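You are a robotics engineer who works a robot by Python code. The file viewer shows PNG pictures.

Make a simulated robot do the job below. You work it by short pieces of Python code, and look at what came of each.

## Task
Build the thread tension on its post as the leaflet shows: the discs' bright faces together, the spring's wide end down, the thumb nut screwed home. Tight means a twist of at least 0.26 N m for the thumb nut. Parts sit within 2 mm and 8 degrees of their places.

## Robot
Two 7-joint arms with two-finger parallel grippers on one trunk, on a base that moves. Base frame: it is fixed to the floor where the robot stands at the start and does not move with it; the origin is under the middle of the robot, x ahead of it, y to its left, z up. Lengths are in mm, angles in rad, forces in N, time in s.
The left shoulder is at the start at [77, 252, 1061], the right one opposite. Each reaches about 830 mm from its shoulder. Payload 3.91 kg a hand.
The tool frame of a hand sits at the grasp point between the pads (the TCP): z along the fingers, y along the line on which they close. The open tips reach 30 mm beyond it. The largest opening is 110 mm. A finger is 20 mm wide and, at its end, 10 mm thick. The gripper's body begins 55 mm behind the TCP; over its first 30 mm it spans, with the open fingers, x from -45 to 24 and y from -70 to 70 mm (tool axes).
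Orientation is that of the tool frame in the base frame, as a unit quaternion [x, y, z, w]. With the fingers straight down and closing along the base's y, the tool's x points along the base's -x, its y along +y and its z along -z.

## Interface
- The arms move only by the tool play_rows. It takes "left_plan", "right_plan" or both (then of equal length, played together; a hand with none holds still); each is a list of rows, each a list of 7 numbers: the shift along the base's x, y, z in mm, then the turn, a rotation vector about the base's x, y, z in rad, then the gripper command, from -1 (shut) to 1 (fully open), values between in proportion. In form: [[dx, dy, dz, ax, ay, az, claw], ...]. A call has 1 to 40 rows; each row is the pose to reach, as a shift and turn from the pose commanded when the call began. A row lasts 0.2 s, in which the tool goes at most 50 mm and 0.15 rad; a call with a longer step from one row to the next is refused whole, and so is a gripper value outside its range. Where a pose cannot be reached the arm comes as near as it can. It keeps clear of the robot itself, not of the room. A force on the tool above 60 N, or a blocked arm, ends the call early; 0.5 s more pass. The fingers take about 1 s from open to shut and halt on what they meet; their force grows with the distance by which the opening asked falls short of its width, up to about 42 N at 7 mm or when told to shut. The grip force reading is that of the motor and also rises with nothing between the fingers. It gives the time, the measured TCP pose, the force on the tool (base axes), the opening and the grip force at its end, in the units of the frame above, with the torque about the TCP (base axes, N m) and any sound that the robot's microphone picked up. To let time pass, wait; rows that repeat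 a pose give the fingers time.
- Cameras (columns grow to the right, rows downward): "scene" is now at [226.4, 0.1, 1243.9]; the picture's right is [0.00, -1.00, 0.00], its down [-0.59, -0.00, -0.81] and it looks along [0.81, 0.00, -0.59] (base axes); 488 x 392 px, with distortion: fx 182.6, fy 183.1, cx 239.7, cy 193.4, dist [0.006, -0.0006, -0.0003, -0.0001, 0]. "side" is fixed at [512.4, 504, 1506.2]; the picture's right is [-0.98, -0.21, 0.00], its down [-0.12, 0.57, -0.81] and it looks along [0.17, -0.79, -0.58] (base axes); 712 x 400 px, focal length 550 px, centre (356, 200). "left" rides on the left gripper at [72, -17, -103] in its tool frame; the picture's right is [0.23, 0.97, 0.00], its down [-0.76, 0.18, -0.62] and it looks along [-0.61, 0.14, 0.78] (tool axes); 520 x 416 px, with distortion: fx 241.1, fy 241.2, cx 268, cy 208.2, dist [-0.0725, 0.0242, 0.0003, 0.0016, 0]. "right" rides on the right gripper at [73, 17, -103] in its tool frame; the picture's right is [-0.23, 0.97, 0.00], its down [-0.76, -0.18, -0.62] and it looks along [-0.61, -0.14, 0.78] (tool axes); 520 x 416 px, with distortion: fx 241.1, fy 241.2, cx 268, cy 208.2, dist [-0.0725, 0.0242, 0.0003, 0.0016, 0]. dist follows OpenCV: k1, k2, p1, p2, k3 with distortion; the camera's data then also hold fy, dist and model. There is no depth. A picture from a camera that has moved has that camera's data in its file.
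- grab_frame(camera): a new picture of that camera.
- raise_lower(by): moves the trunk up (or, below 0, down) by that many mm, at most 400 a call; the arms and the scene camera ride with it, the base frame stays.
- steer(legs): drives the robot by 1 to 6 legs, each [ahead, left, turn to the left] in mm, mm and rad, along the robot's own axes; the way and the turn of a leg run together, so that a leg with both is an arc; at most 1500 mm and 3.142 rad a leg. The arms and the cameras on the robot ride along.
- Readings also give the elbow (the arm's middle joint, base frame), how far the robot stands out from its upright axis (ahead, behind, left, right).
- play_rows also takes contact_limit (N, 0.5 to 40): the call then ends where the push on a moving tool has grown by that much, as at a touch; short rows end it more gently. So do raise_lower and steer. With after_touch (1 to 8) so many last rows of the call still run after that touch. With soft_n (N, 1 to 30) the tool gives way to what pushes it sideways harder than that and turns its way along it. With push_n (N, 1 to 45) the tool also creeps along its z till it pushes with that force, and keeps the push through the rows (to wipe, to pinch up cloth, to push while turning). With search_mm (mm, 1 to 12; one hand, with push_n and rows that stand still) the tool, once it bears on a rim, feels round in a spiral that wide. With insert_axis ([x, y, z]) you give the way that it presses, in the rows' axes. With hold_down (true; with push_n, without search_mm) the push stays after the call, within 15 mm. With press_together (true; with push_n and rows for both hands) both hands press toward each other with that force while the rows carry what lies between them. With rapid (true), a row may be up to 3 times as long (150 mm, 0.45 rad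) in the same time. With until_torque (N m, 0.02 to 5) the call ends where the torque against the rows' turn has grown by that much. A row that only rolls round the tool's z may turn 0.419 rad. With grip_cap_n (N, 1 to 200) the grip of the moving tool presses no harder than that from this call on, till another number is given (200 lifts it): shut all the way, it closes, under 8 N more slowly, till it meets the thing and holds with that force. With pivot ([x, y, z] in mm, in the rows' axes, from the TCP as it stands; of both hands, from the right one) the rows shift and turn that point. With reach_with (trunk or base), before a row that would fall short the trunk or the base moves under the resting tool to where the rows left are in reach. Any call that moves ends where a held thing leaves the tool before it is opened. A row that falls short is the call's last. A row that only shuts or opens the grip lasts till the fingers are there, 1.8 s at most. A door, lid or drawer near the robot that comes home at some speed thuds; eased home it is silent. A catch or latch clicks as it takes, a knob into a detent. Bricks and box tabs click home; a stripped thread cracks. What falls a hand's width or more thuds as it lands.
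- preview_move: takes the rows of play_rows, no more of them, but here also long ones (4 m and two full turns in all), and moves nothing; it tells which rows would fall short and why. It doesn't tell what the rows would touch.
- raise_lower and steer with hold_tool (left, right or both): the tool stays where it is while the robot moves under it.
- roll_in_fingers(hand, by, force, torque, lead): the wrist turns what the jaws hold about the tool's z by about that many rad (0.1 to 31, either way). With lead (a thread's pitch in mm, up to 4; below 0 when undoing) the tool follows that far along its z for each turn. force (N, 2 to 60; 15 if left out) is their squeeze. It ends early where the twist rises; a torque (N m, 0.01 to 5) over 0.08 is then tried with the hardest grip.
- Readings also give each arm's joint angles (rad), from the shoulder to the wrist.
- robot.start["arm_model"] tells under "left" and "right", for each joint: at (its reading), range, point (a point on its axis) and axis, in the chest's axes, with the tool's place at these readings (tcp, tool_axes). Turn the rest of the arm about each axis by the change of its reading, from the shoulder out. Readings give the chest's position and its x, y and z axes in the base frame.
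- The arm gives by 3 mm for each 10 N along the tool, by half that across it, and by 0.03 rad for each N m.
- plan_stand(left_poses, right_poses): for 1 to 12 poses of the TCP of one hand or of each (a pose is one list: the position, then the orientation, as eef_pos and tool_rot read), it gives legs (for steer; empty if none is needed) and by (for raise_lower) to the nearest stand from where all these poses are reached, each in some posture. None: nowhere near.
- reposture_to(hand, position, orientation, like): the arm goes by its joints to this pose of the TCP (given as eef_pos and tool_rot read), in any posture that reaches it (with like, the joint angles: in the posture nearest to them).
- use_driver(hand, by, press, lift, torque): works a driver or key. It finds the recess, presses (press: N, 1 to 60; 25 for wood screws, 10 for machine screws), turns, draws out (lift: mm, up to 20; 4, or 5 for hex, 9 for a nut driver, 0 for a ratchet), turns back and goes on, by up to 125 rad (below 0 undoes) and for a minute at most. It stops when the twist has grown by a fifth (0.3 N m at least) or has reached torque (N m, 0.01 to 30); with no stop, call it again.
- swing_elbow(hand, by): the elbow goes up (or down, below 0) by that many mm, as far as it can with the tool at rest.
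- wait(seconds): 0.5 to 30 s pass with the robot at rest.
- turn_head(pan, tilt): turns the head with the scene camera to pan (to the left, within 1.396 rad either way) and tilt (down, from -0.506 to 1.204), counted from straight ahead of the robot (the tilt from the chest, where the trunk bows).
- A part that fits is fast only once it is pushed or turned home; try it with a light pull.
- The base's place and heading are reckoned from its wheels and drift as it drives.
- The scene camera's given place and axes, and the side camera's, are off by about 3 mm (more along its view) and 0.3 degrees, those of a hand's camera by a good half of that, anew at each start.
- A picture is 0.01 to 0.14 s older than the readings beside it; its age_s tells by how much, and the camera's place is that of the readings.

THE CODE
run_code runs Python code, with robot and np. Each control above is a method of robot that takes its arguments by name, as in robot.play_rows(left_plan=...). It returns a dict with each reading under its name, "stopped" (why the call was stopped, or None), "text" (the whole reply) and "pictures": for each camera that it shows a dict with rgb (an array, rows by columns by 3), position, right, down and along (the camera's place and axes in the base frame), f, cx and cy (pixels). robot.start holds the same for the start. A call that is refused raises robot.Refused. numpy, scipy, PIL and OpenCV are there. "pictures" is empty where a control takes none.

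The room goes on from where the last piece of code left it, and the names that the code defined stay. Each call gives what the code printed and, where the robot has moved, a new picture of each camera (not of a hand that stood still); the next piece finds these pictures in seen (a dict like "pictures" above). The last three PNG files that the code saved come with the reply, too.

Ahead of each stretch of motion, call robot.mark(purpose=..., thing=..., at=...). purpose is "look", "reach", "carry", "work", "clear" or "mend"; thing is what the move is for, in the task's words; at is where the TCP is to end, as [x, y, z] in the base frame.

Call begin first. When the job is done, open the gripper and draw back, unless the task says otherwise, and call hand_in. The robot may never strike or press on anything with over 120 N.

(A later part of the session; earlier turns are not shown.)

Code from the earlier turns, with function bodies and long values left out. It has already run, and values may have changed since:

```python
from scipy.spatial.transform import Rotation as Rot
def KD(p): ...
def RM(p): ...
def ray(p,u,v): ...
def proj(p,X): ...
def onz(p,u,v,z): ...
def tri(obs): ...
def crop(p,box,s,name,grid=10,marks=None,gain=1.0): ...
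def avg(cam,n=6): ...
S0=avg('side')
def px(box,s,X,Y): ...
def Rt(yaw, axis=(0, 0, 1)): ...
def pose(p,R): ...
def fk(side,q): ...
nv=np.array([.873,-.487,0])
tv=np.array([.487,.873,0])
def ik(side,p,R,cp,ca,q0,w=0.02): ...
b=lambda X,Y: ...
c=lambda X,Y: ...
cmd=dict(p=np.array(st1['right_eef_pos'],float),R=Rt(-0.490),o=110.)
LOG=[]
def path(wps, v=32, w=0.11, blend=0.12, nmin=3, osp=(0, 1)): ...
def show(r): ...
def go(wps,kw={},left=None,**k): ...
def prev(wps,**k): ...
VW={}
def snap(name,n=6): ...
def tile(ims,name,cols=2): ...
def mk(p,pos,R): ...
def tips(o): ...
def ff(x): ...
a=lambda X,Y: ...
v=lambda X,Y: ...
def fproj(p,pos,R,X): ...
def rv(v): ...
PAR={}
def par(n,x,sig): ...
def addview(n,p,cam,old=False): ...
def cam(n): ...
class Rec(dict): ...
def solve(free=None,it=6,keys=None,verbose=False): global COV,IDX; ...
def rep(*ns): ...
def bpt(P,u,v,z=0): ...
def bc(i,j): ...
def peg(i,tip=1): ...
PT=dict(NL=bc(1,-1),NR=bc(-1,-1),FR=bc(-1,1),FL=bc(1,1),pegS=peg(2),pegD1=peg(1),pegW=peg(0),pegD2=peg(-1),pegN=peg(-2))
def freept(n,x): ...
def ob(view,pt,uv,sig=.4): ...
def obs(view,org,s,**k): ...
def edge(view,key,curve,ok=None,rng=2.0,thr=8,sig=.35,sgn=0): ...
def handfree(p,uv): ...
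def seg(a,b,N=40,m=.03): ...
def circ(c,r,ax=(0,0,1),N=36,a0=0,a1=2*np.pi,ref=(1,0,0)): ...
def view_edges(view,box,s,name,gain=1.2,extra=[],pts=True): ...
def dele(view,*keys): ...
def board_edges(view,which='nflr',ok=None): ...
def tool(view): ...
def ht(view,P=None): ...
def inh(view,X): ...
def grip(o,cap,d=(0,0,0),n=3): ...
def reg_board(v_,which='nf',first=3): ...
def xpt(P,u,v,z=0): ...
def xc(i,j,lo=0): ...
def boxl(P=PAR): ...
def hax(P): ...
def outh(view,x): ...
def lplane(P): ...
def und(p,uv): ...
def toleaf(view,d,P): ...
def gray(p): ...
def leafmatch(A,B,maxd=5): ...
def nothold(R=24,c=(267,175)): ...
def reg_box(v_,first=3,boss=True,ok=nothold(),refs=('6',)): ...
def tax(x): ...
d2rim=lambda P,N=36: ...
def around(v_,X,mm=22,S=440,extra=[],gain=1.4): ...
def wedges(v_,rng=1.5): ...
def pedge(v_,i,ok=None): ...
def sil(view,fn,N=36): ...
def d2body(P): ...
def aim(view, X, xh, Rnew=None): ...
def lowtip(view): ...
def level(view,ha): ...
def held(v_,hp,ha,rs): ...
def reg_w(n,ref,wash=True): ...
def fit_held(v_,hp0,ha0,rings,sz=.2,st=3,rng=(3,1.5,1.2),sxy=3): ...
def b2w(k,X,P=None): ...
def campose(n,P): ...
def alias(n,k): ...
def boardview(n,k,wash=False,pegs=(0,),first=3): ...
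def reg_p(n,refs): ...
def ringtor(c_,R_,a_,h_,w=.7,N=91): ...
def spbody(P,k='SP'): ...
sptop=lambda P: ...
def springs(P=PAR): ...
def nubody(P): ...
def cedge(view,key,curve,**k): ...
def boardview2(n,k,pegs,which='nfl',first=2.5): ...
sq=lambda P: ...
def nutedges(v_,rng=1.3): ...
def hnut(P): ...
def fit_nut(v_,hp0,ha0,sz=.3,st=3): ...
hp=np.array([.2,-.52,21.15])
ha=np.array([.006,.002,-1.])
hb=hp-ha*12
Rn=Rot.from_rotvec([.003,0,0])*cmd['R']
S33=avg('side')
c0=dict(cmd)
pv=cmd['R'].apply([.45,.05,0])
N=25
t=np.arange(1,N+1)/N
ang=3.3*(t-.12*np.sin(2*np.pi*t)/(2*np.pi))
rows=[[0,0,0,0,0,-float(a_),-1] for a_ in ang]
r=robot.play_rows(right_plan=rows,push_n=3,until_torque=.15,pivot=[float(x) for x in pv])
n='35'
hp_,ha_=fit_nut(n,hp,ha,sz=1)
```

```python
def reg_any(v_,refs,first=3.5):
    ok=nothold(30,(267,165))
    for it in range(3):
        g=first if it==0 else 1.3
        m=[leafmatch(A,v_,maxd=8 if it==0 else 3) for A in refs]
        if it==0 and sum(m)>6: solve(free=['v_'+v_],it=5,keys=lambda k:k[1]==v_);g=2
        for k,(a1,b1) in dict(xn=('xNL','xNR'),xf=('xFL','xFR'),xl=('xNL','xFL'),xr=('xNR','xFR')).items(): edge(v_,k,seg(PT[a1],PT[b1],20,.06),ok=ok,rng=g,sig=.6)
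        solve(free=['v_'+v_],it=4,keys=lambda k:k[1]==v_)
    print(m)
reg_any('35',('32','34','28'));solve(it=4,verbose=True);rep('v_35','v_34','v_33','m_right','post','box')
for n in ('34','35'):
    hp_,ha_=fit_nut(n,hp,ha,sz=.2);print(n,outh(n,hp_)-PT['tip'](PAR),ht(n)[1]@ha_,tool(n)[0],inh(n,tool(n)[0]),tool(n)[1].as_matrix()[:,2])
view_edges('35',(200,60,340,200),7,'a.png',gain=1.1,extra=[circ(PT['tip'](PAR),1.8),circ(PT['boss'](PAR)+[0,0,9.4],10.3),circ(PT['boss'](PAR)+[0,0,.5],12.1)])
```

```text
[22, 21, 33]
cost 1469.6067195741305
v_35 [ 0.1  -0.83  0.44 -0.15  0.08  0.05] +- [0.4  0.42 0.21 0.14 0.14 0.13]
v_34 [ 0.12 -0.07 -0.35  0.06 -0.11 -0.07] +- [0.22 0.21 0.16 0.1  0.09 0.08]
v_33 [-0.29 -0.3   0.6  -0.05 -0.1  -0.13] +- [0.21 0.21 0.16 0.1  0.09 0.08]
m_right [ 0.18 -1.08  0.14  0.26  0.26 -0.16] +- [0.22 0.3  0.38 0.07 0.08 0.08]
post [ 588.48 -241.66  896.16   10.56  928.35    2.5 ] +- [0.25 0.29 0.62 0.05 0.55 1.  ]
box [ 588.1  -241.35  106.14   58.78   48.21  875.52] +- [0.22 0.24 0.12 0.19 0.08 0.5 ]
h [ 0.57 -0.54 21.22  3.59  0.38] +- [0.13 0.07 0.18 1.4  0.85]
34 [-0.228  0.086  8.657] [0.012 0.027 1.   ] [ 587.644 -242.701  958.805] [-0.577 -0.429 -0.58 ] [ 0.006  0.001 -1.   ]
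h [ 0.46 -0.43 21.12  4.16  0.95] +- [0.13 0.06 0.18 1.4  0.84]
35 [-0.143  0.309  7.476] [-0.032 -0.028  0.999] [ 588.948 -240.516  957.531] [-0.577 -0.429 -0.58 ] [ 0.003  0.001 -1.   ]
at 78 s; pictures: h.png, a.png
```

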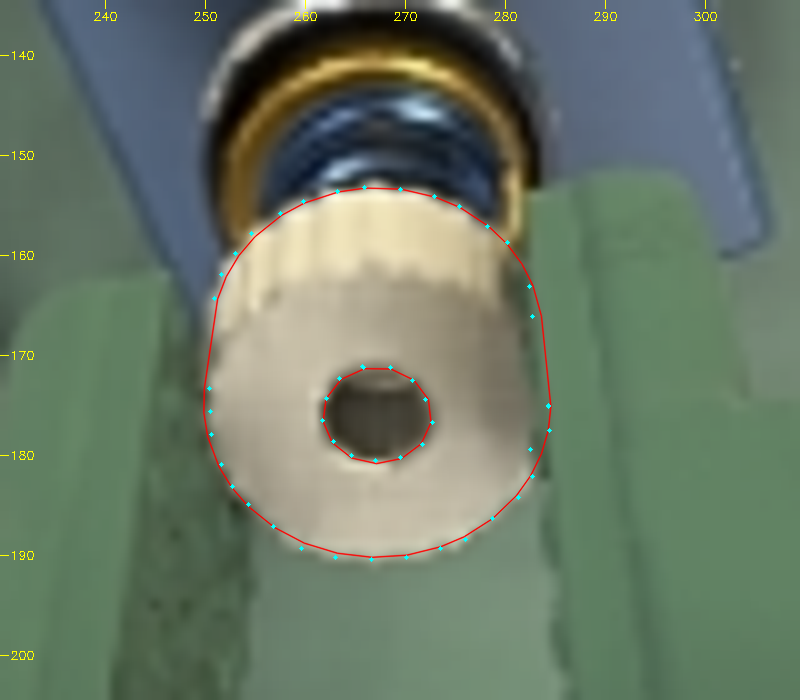

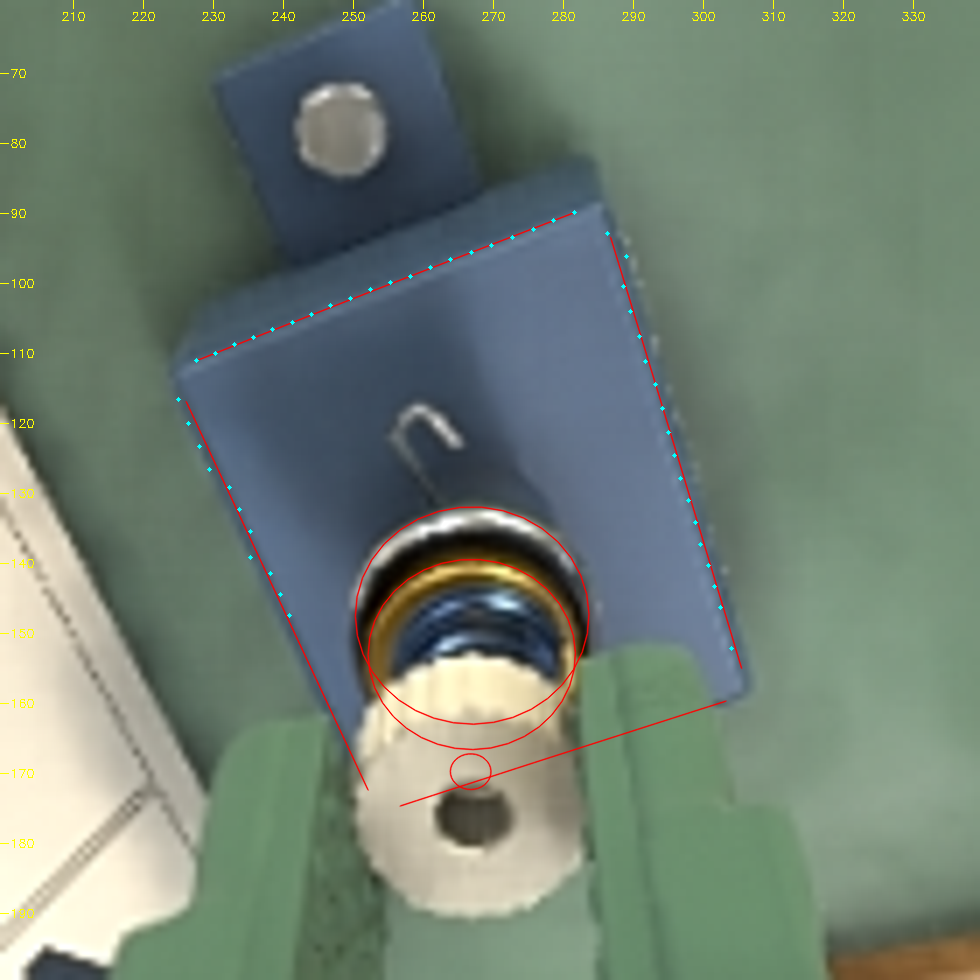

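```python
cl=29/55-1
ang=[.12,.42,.82,1.22,1.62,2.02,2.42,2.82,3.14,3.3]
rows=[[0,0,0,0,0,0,cl]]+[[.2,-.6,.3,0,0,a_,cl] for a_ in ang]
r=robot.play_rows(right_plan=rows,grip_cap_n=200)
cmd.update(p=np.array(r['right_eef_pos']),R=Rot.from_quat(r['right_tool_rot']),o=29);show(r);LOG.append((dict(cmd),r))
reg_p('36',('34','20'))
def nut_on_post(n,z0):
    k='N'+n;par(k,[*PT['tip'](PAR)[:2],PAR['post'][4]+z0,0,0],[.2,.2,5,2,2])
    def body(P):
        a_=tax(P[k][3:]);c_=P[k][:3];s=P['NUs'];return np.r_[circ(c_,s[0]-.8,a_,N=121),circ(c_-.8*a_,s[0],a_,N=121),circ(c_-(s[1]-.8)*a_,s[0],a_,N=121),circ(c_-s[1]*a_,s[0]-.8,a_,N=121)]
    for g in (2,1.5,1.2):
        edge(n,'na',sil(n,body),rng=g);edge(n,'nb',lambda P:circ(P[k][:3],P['NUs'][2],tax(P[k][3:]),N=14),rng=g)
        solve(free=[k],keys=lambda q:q[1]==n and q[2] in('na','nb'))
    print('nut top - tip',PAR[k][:3]-PT['tip'](PAR),'tilt',PAR[k][3:],'in hand',inh(n,PAR[k][:3]),'tool-post',tool(n)[0]-PT['tip'](PAR))
    view_edges(n,(222,115,312,205),9,'a.png',gain=1,extra=[circ(PT['tip'](PAR),1.8),circ(PT['boss'](PAR)+[0,0,9.4],10.3)]);dele(n,'na','nb')
nut_on_post('36',7.5)
```

```text
t 81.3 stopped None pos [586.6, -242.7, 955.0] cmd [ 586.6 -242.7  955. ] drot [0. 0. 0.] F [0.1, 0.4, -0.3] T [0.02, 0.06, 0.0] open 28.6 grip 0.0
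  > right joints allow a turn about the tool's z of: [3.665, -2.269]
cost 1490.1565968219318
nut top - tip [ 0.063 -0.012  6.894] tilt [1.323 1.462] in hand [ 0.19  -0.273 19.555] tool-post [-0.474 -0.65  27.   ]
at 81 s; pictures: scene, right, side, a.png
```

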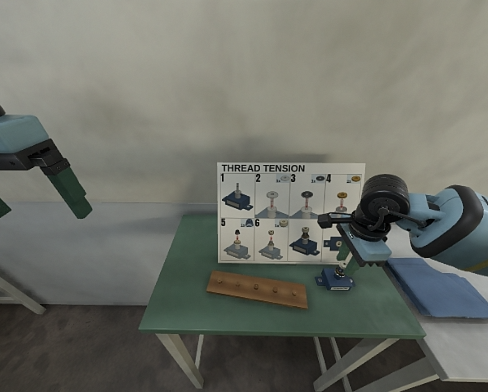

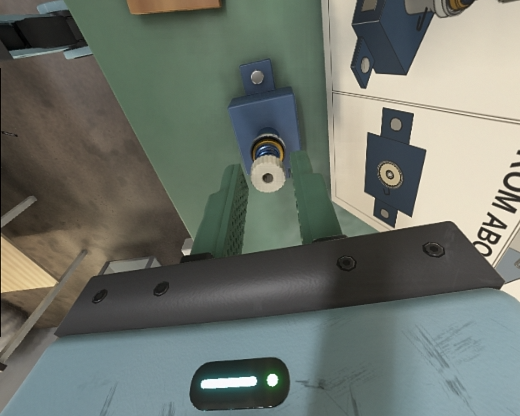

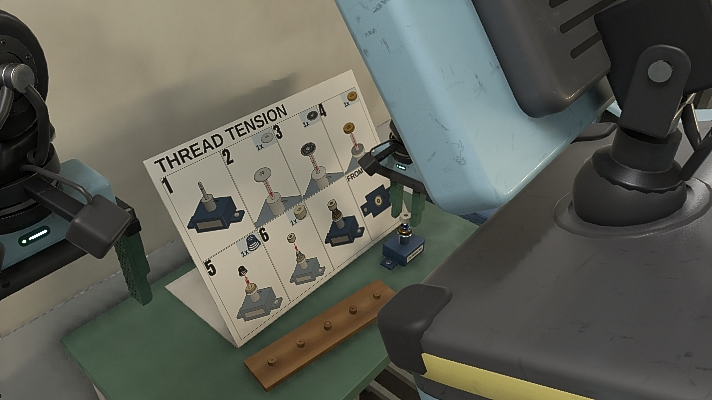

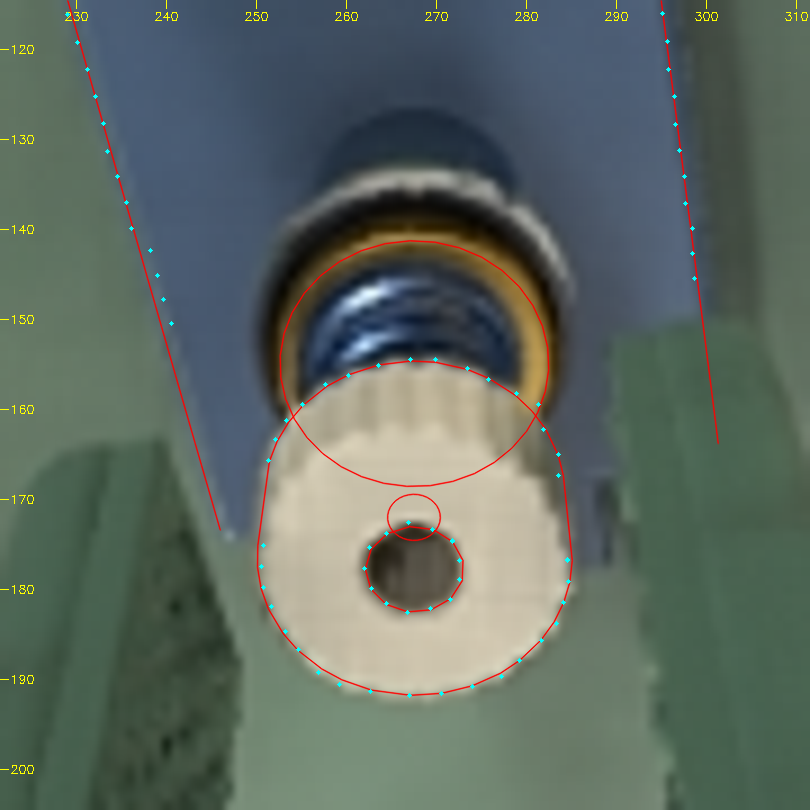

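```python
robot.mark(purpose='work',thing='thumb nut',at=[588.,-242.,951.5])
r=robot.roll_in_fingers(hand='right',by=31,force=15,torque=0.33,lead=1.0)
cmd.update(p=np.array(r['right_eef_pos']),R=Rot.from_quat(r['right_tool_rot']),o=r['right_opening']);show(r);LOG.append((dict(cmd),r));print(r['text'])
n='37';snap(n);addview(n,VW[n],'right');reg_any(n,('36','35','28'));solve(it=3,verbose=True)
nut_on_post(n,3)
```

```text
t 145.6 stopped the twist at the wrist rose to the torque asked for pos [588.9, -241.5, 950.8] cmd [ 588.9 -241.5  950.8] drot [0. 0. 0.] F [1.1, 0.0, -0.1] T [0.01, 0.01, 0.0] open 32.6 grip 0.0
  > fingers rolled: 22.305
  > strokes: 11
  > stopped: the twist at the wrist rose to the torque asked for
t: 145.6
left_eef_pos: [788.0, 278.0, 1199.8]
left_tool_rot: [0.241, 0.97, 0.0, 0.0]
left_wrist_force: [-0.8, 0.1, 0.5]
left_mean force: [-0.06, -0.44, -0.23]
left_wrist_torque: [-0.01, 0.08, 0.03]
left_opening: 110.1
left_finger_force: 0.0
left_joint angles: [2.388, 1.004, -1.318, 1.967, -1.115, 2.007, -2.047]
left_elbow: [763.5, 551.9, 1247.8]
right_eef_pos: [588.9, -241.5, 950.8]
right_tool_rot: [0.926, 0.378, 0.0, 0.0]
right_wrist_force: [1.1, 0.0, -0.1]
right_mean force: [-0.06, 0.19, 0.01]
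right_wrist_torque: [0.01, 0.01, 0.0]
right_opening: 32.6
right_finger_force: 0.0
right_joint angles: [1.485, 0.883, -0.991, 1.976, -1.799, 1.847, -0.297]
right_elbow: [310.5, -351.0, 1063.1]
trunk travel left (down, up): [-424.0, 91.0]
robot x, y, heading: [304.0, 208.4, -0.49]
stands out: [521.0, 281.0, 590.0, 571.0]
chest position: [342.4, 190.3, 1170.8]
chest axes: [[0.8049, -0.4285, -0.4106], [0.47, 0.8827, 0.0], [0.3624, -0.1929, 0.9118]]
head pan, tilt: [0.002, 0.635]
fingers rolled: 22.305
strokes: 11
stopped: the twist at the wrist rose to the torque asked for
[23, 17, 24]
cost 1507.5176794923839
nut top - tip [0.08  0.132 3.663] tilt [1.519 1.401] in hand [-0.683 -0.495 19.254] tool-post [ 0.136  0.122 23.464]
at 146 s; pictures: scene, right, side, a.png
```

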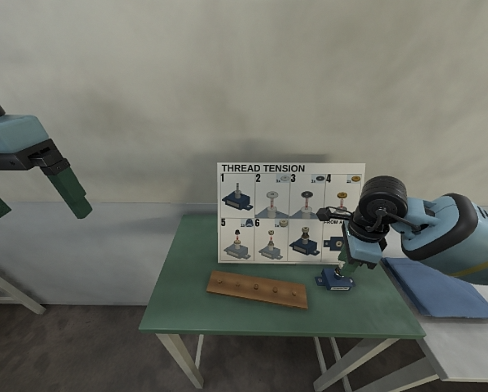

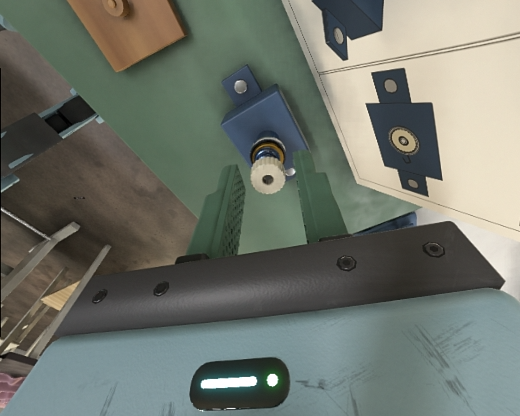

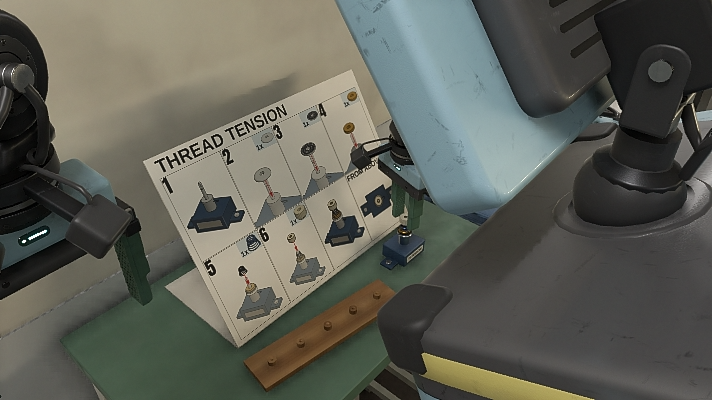

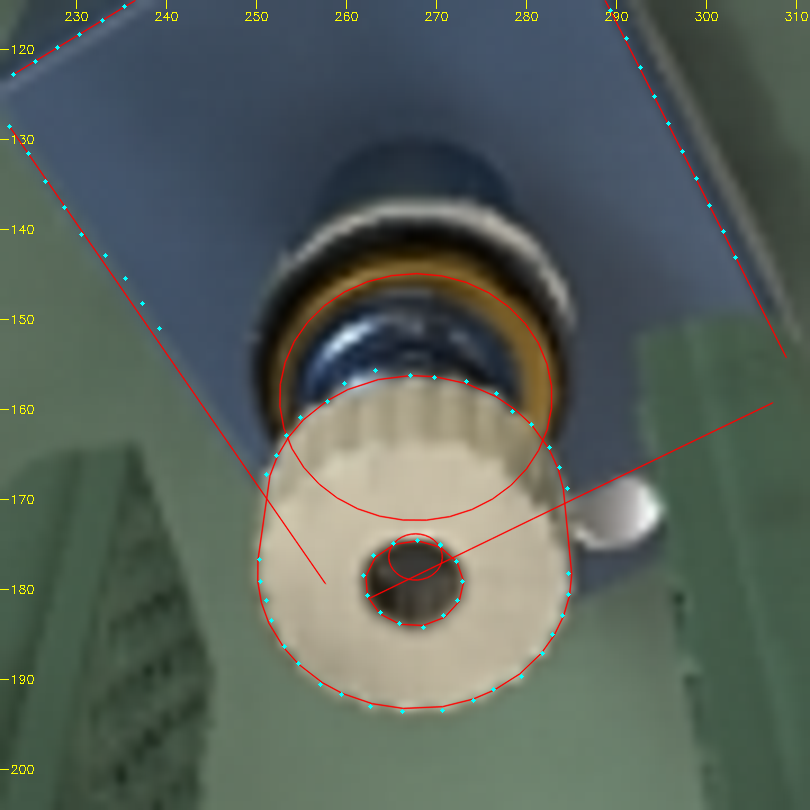

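```python
end=cmd['p']+[0,0,85]-nv*45+tv*35
robot.mark(purpose='clear',thing='thumb nut',at=[float(x) for x in end])
W=[(cmd['p']+[0,0,40],cmd['R'],55),(end,cmd['R'],90)]
prev(W);r=go(W,v=22)
n='38';snap(n);addview(n,VW[n],'right')
Sf=avg('side');Cf=avg('scene');addview('Sf',Sf,'side',1);addview('Cf',Cf,'scene')
X=PT['boss'](PAR)+[0,0,15]
tile([around(v_,X,36,460,gain=1.3) for v_ in ('38','Sf','Cf')],'a.png',3)
tile([crop(S0,(130,60,440,400),2.2,None,grid=50),crop(Sf,(130,60,440,400),2.2,None,grid=50)],'b.png')
```

```text
every row is in reach
t 147.5 stopped None pos [566.9, -188.3, 1037.6] cmd [ 566.66 -189.03 1035.8 ] drot [-0.001  0.002 -0.002] F [-0.6, 0.5, -0.6] T [-0.01, 0.01, 0.01] open 90.1 grip 0.0
  > right joints allow a turn about the tool's z of: [2.967, -2.967]
at 147 s; pictures: scene, right, side, a.png, b.png
```

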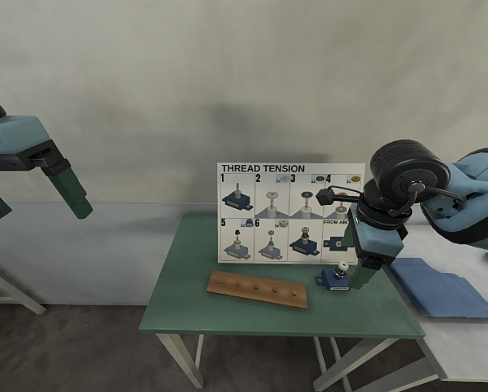

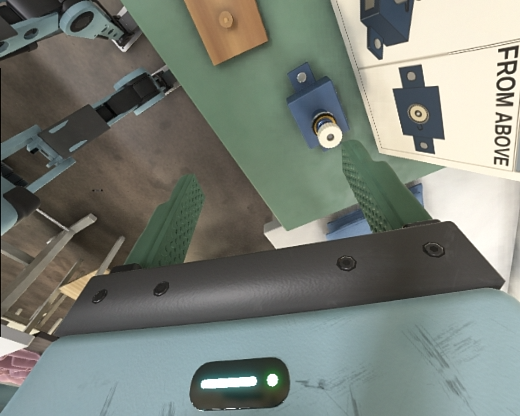

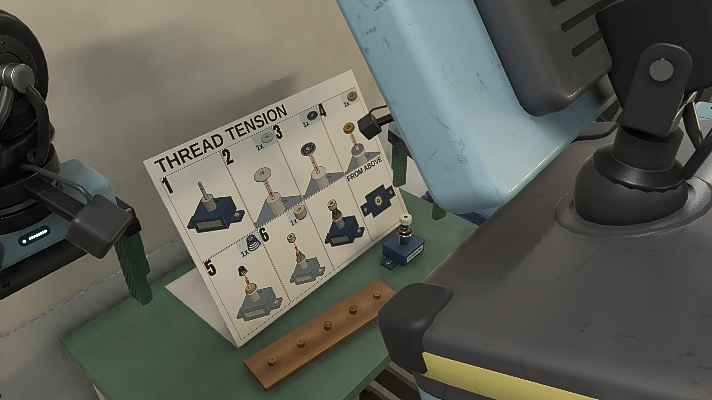

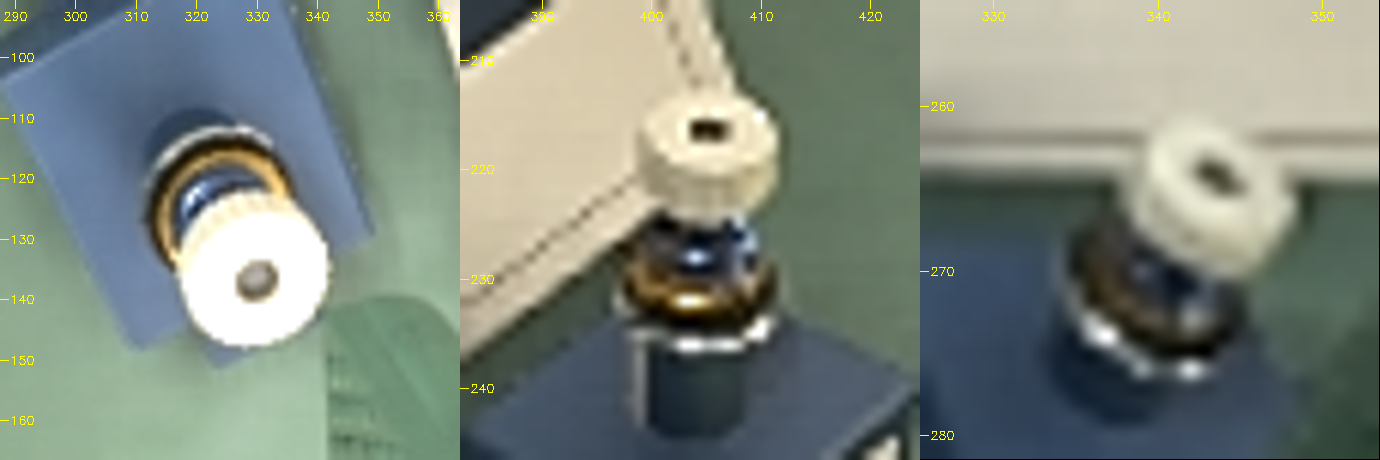

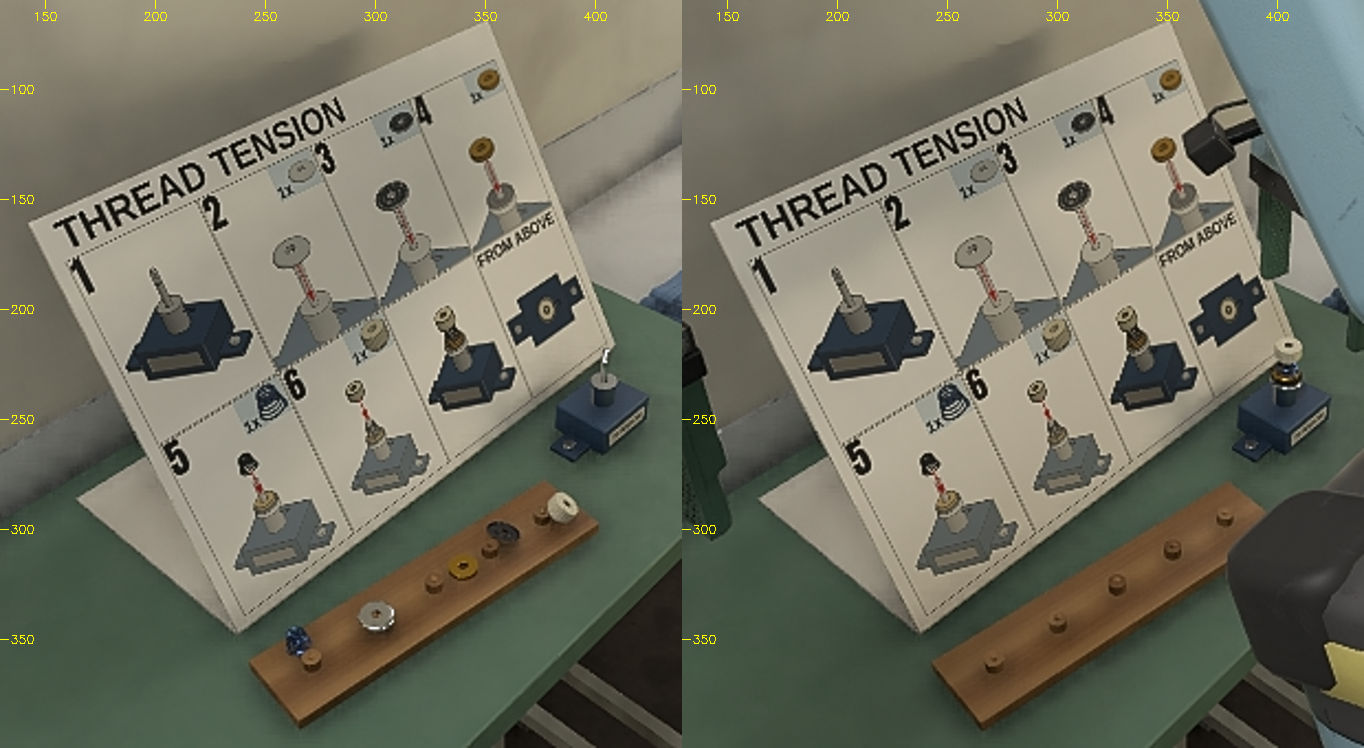

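Request:
hand_in()

```text
Handed in.
```

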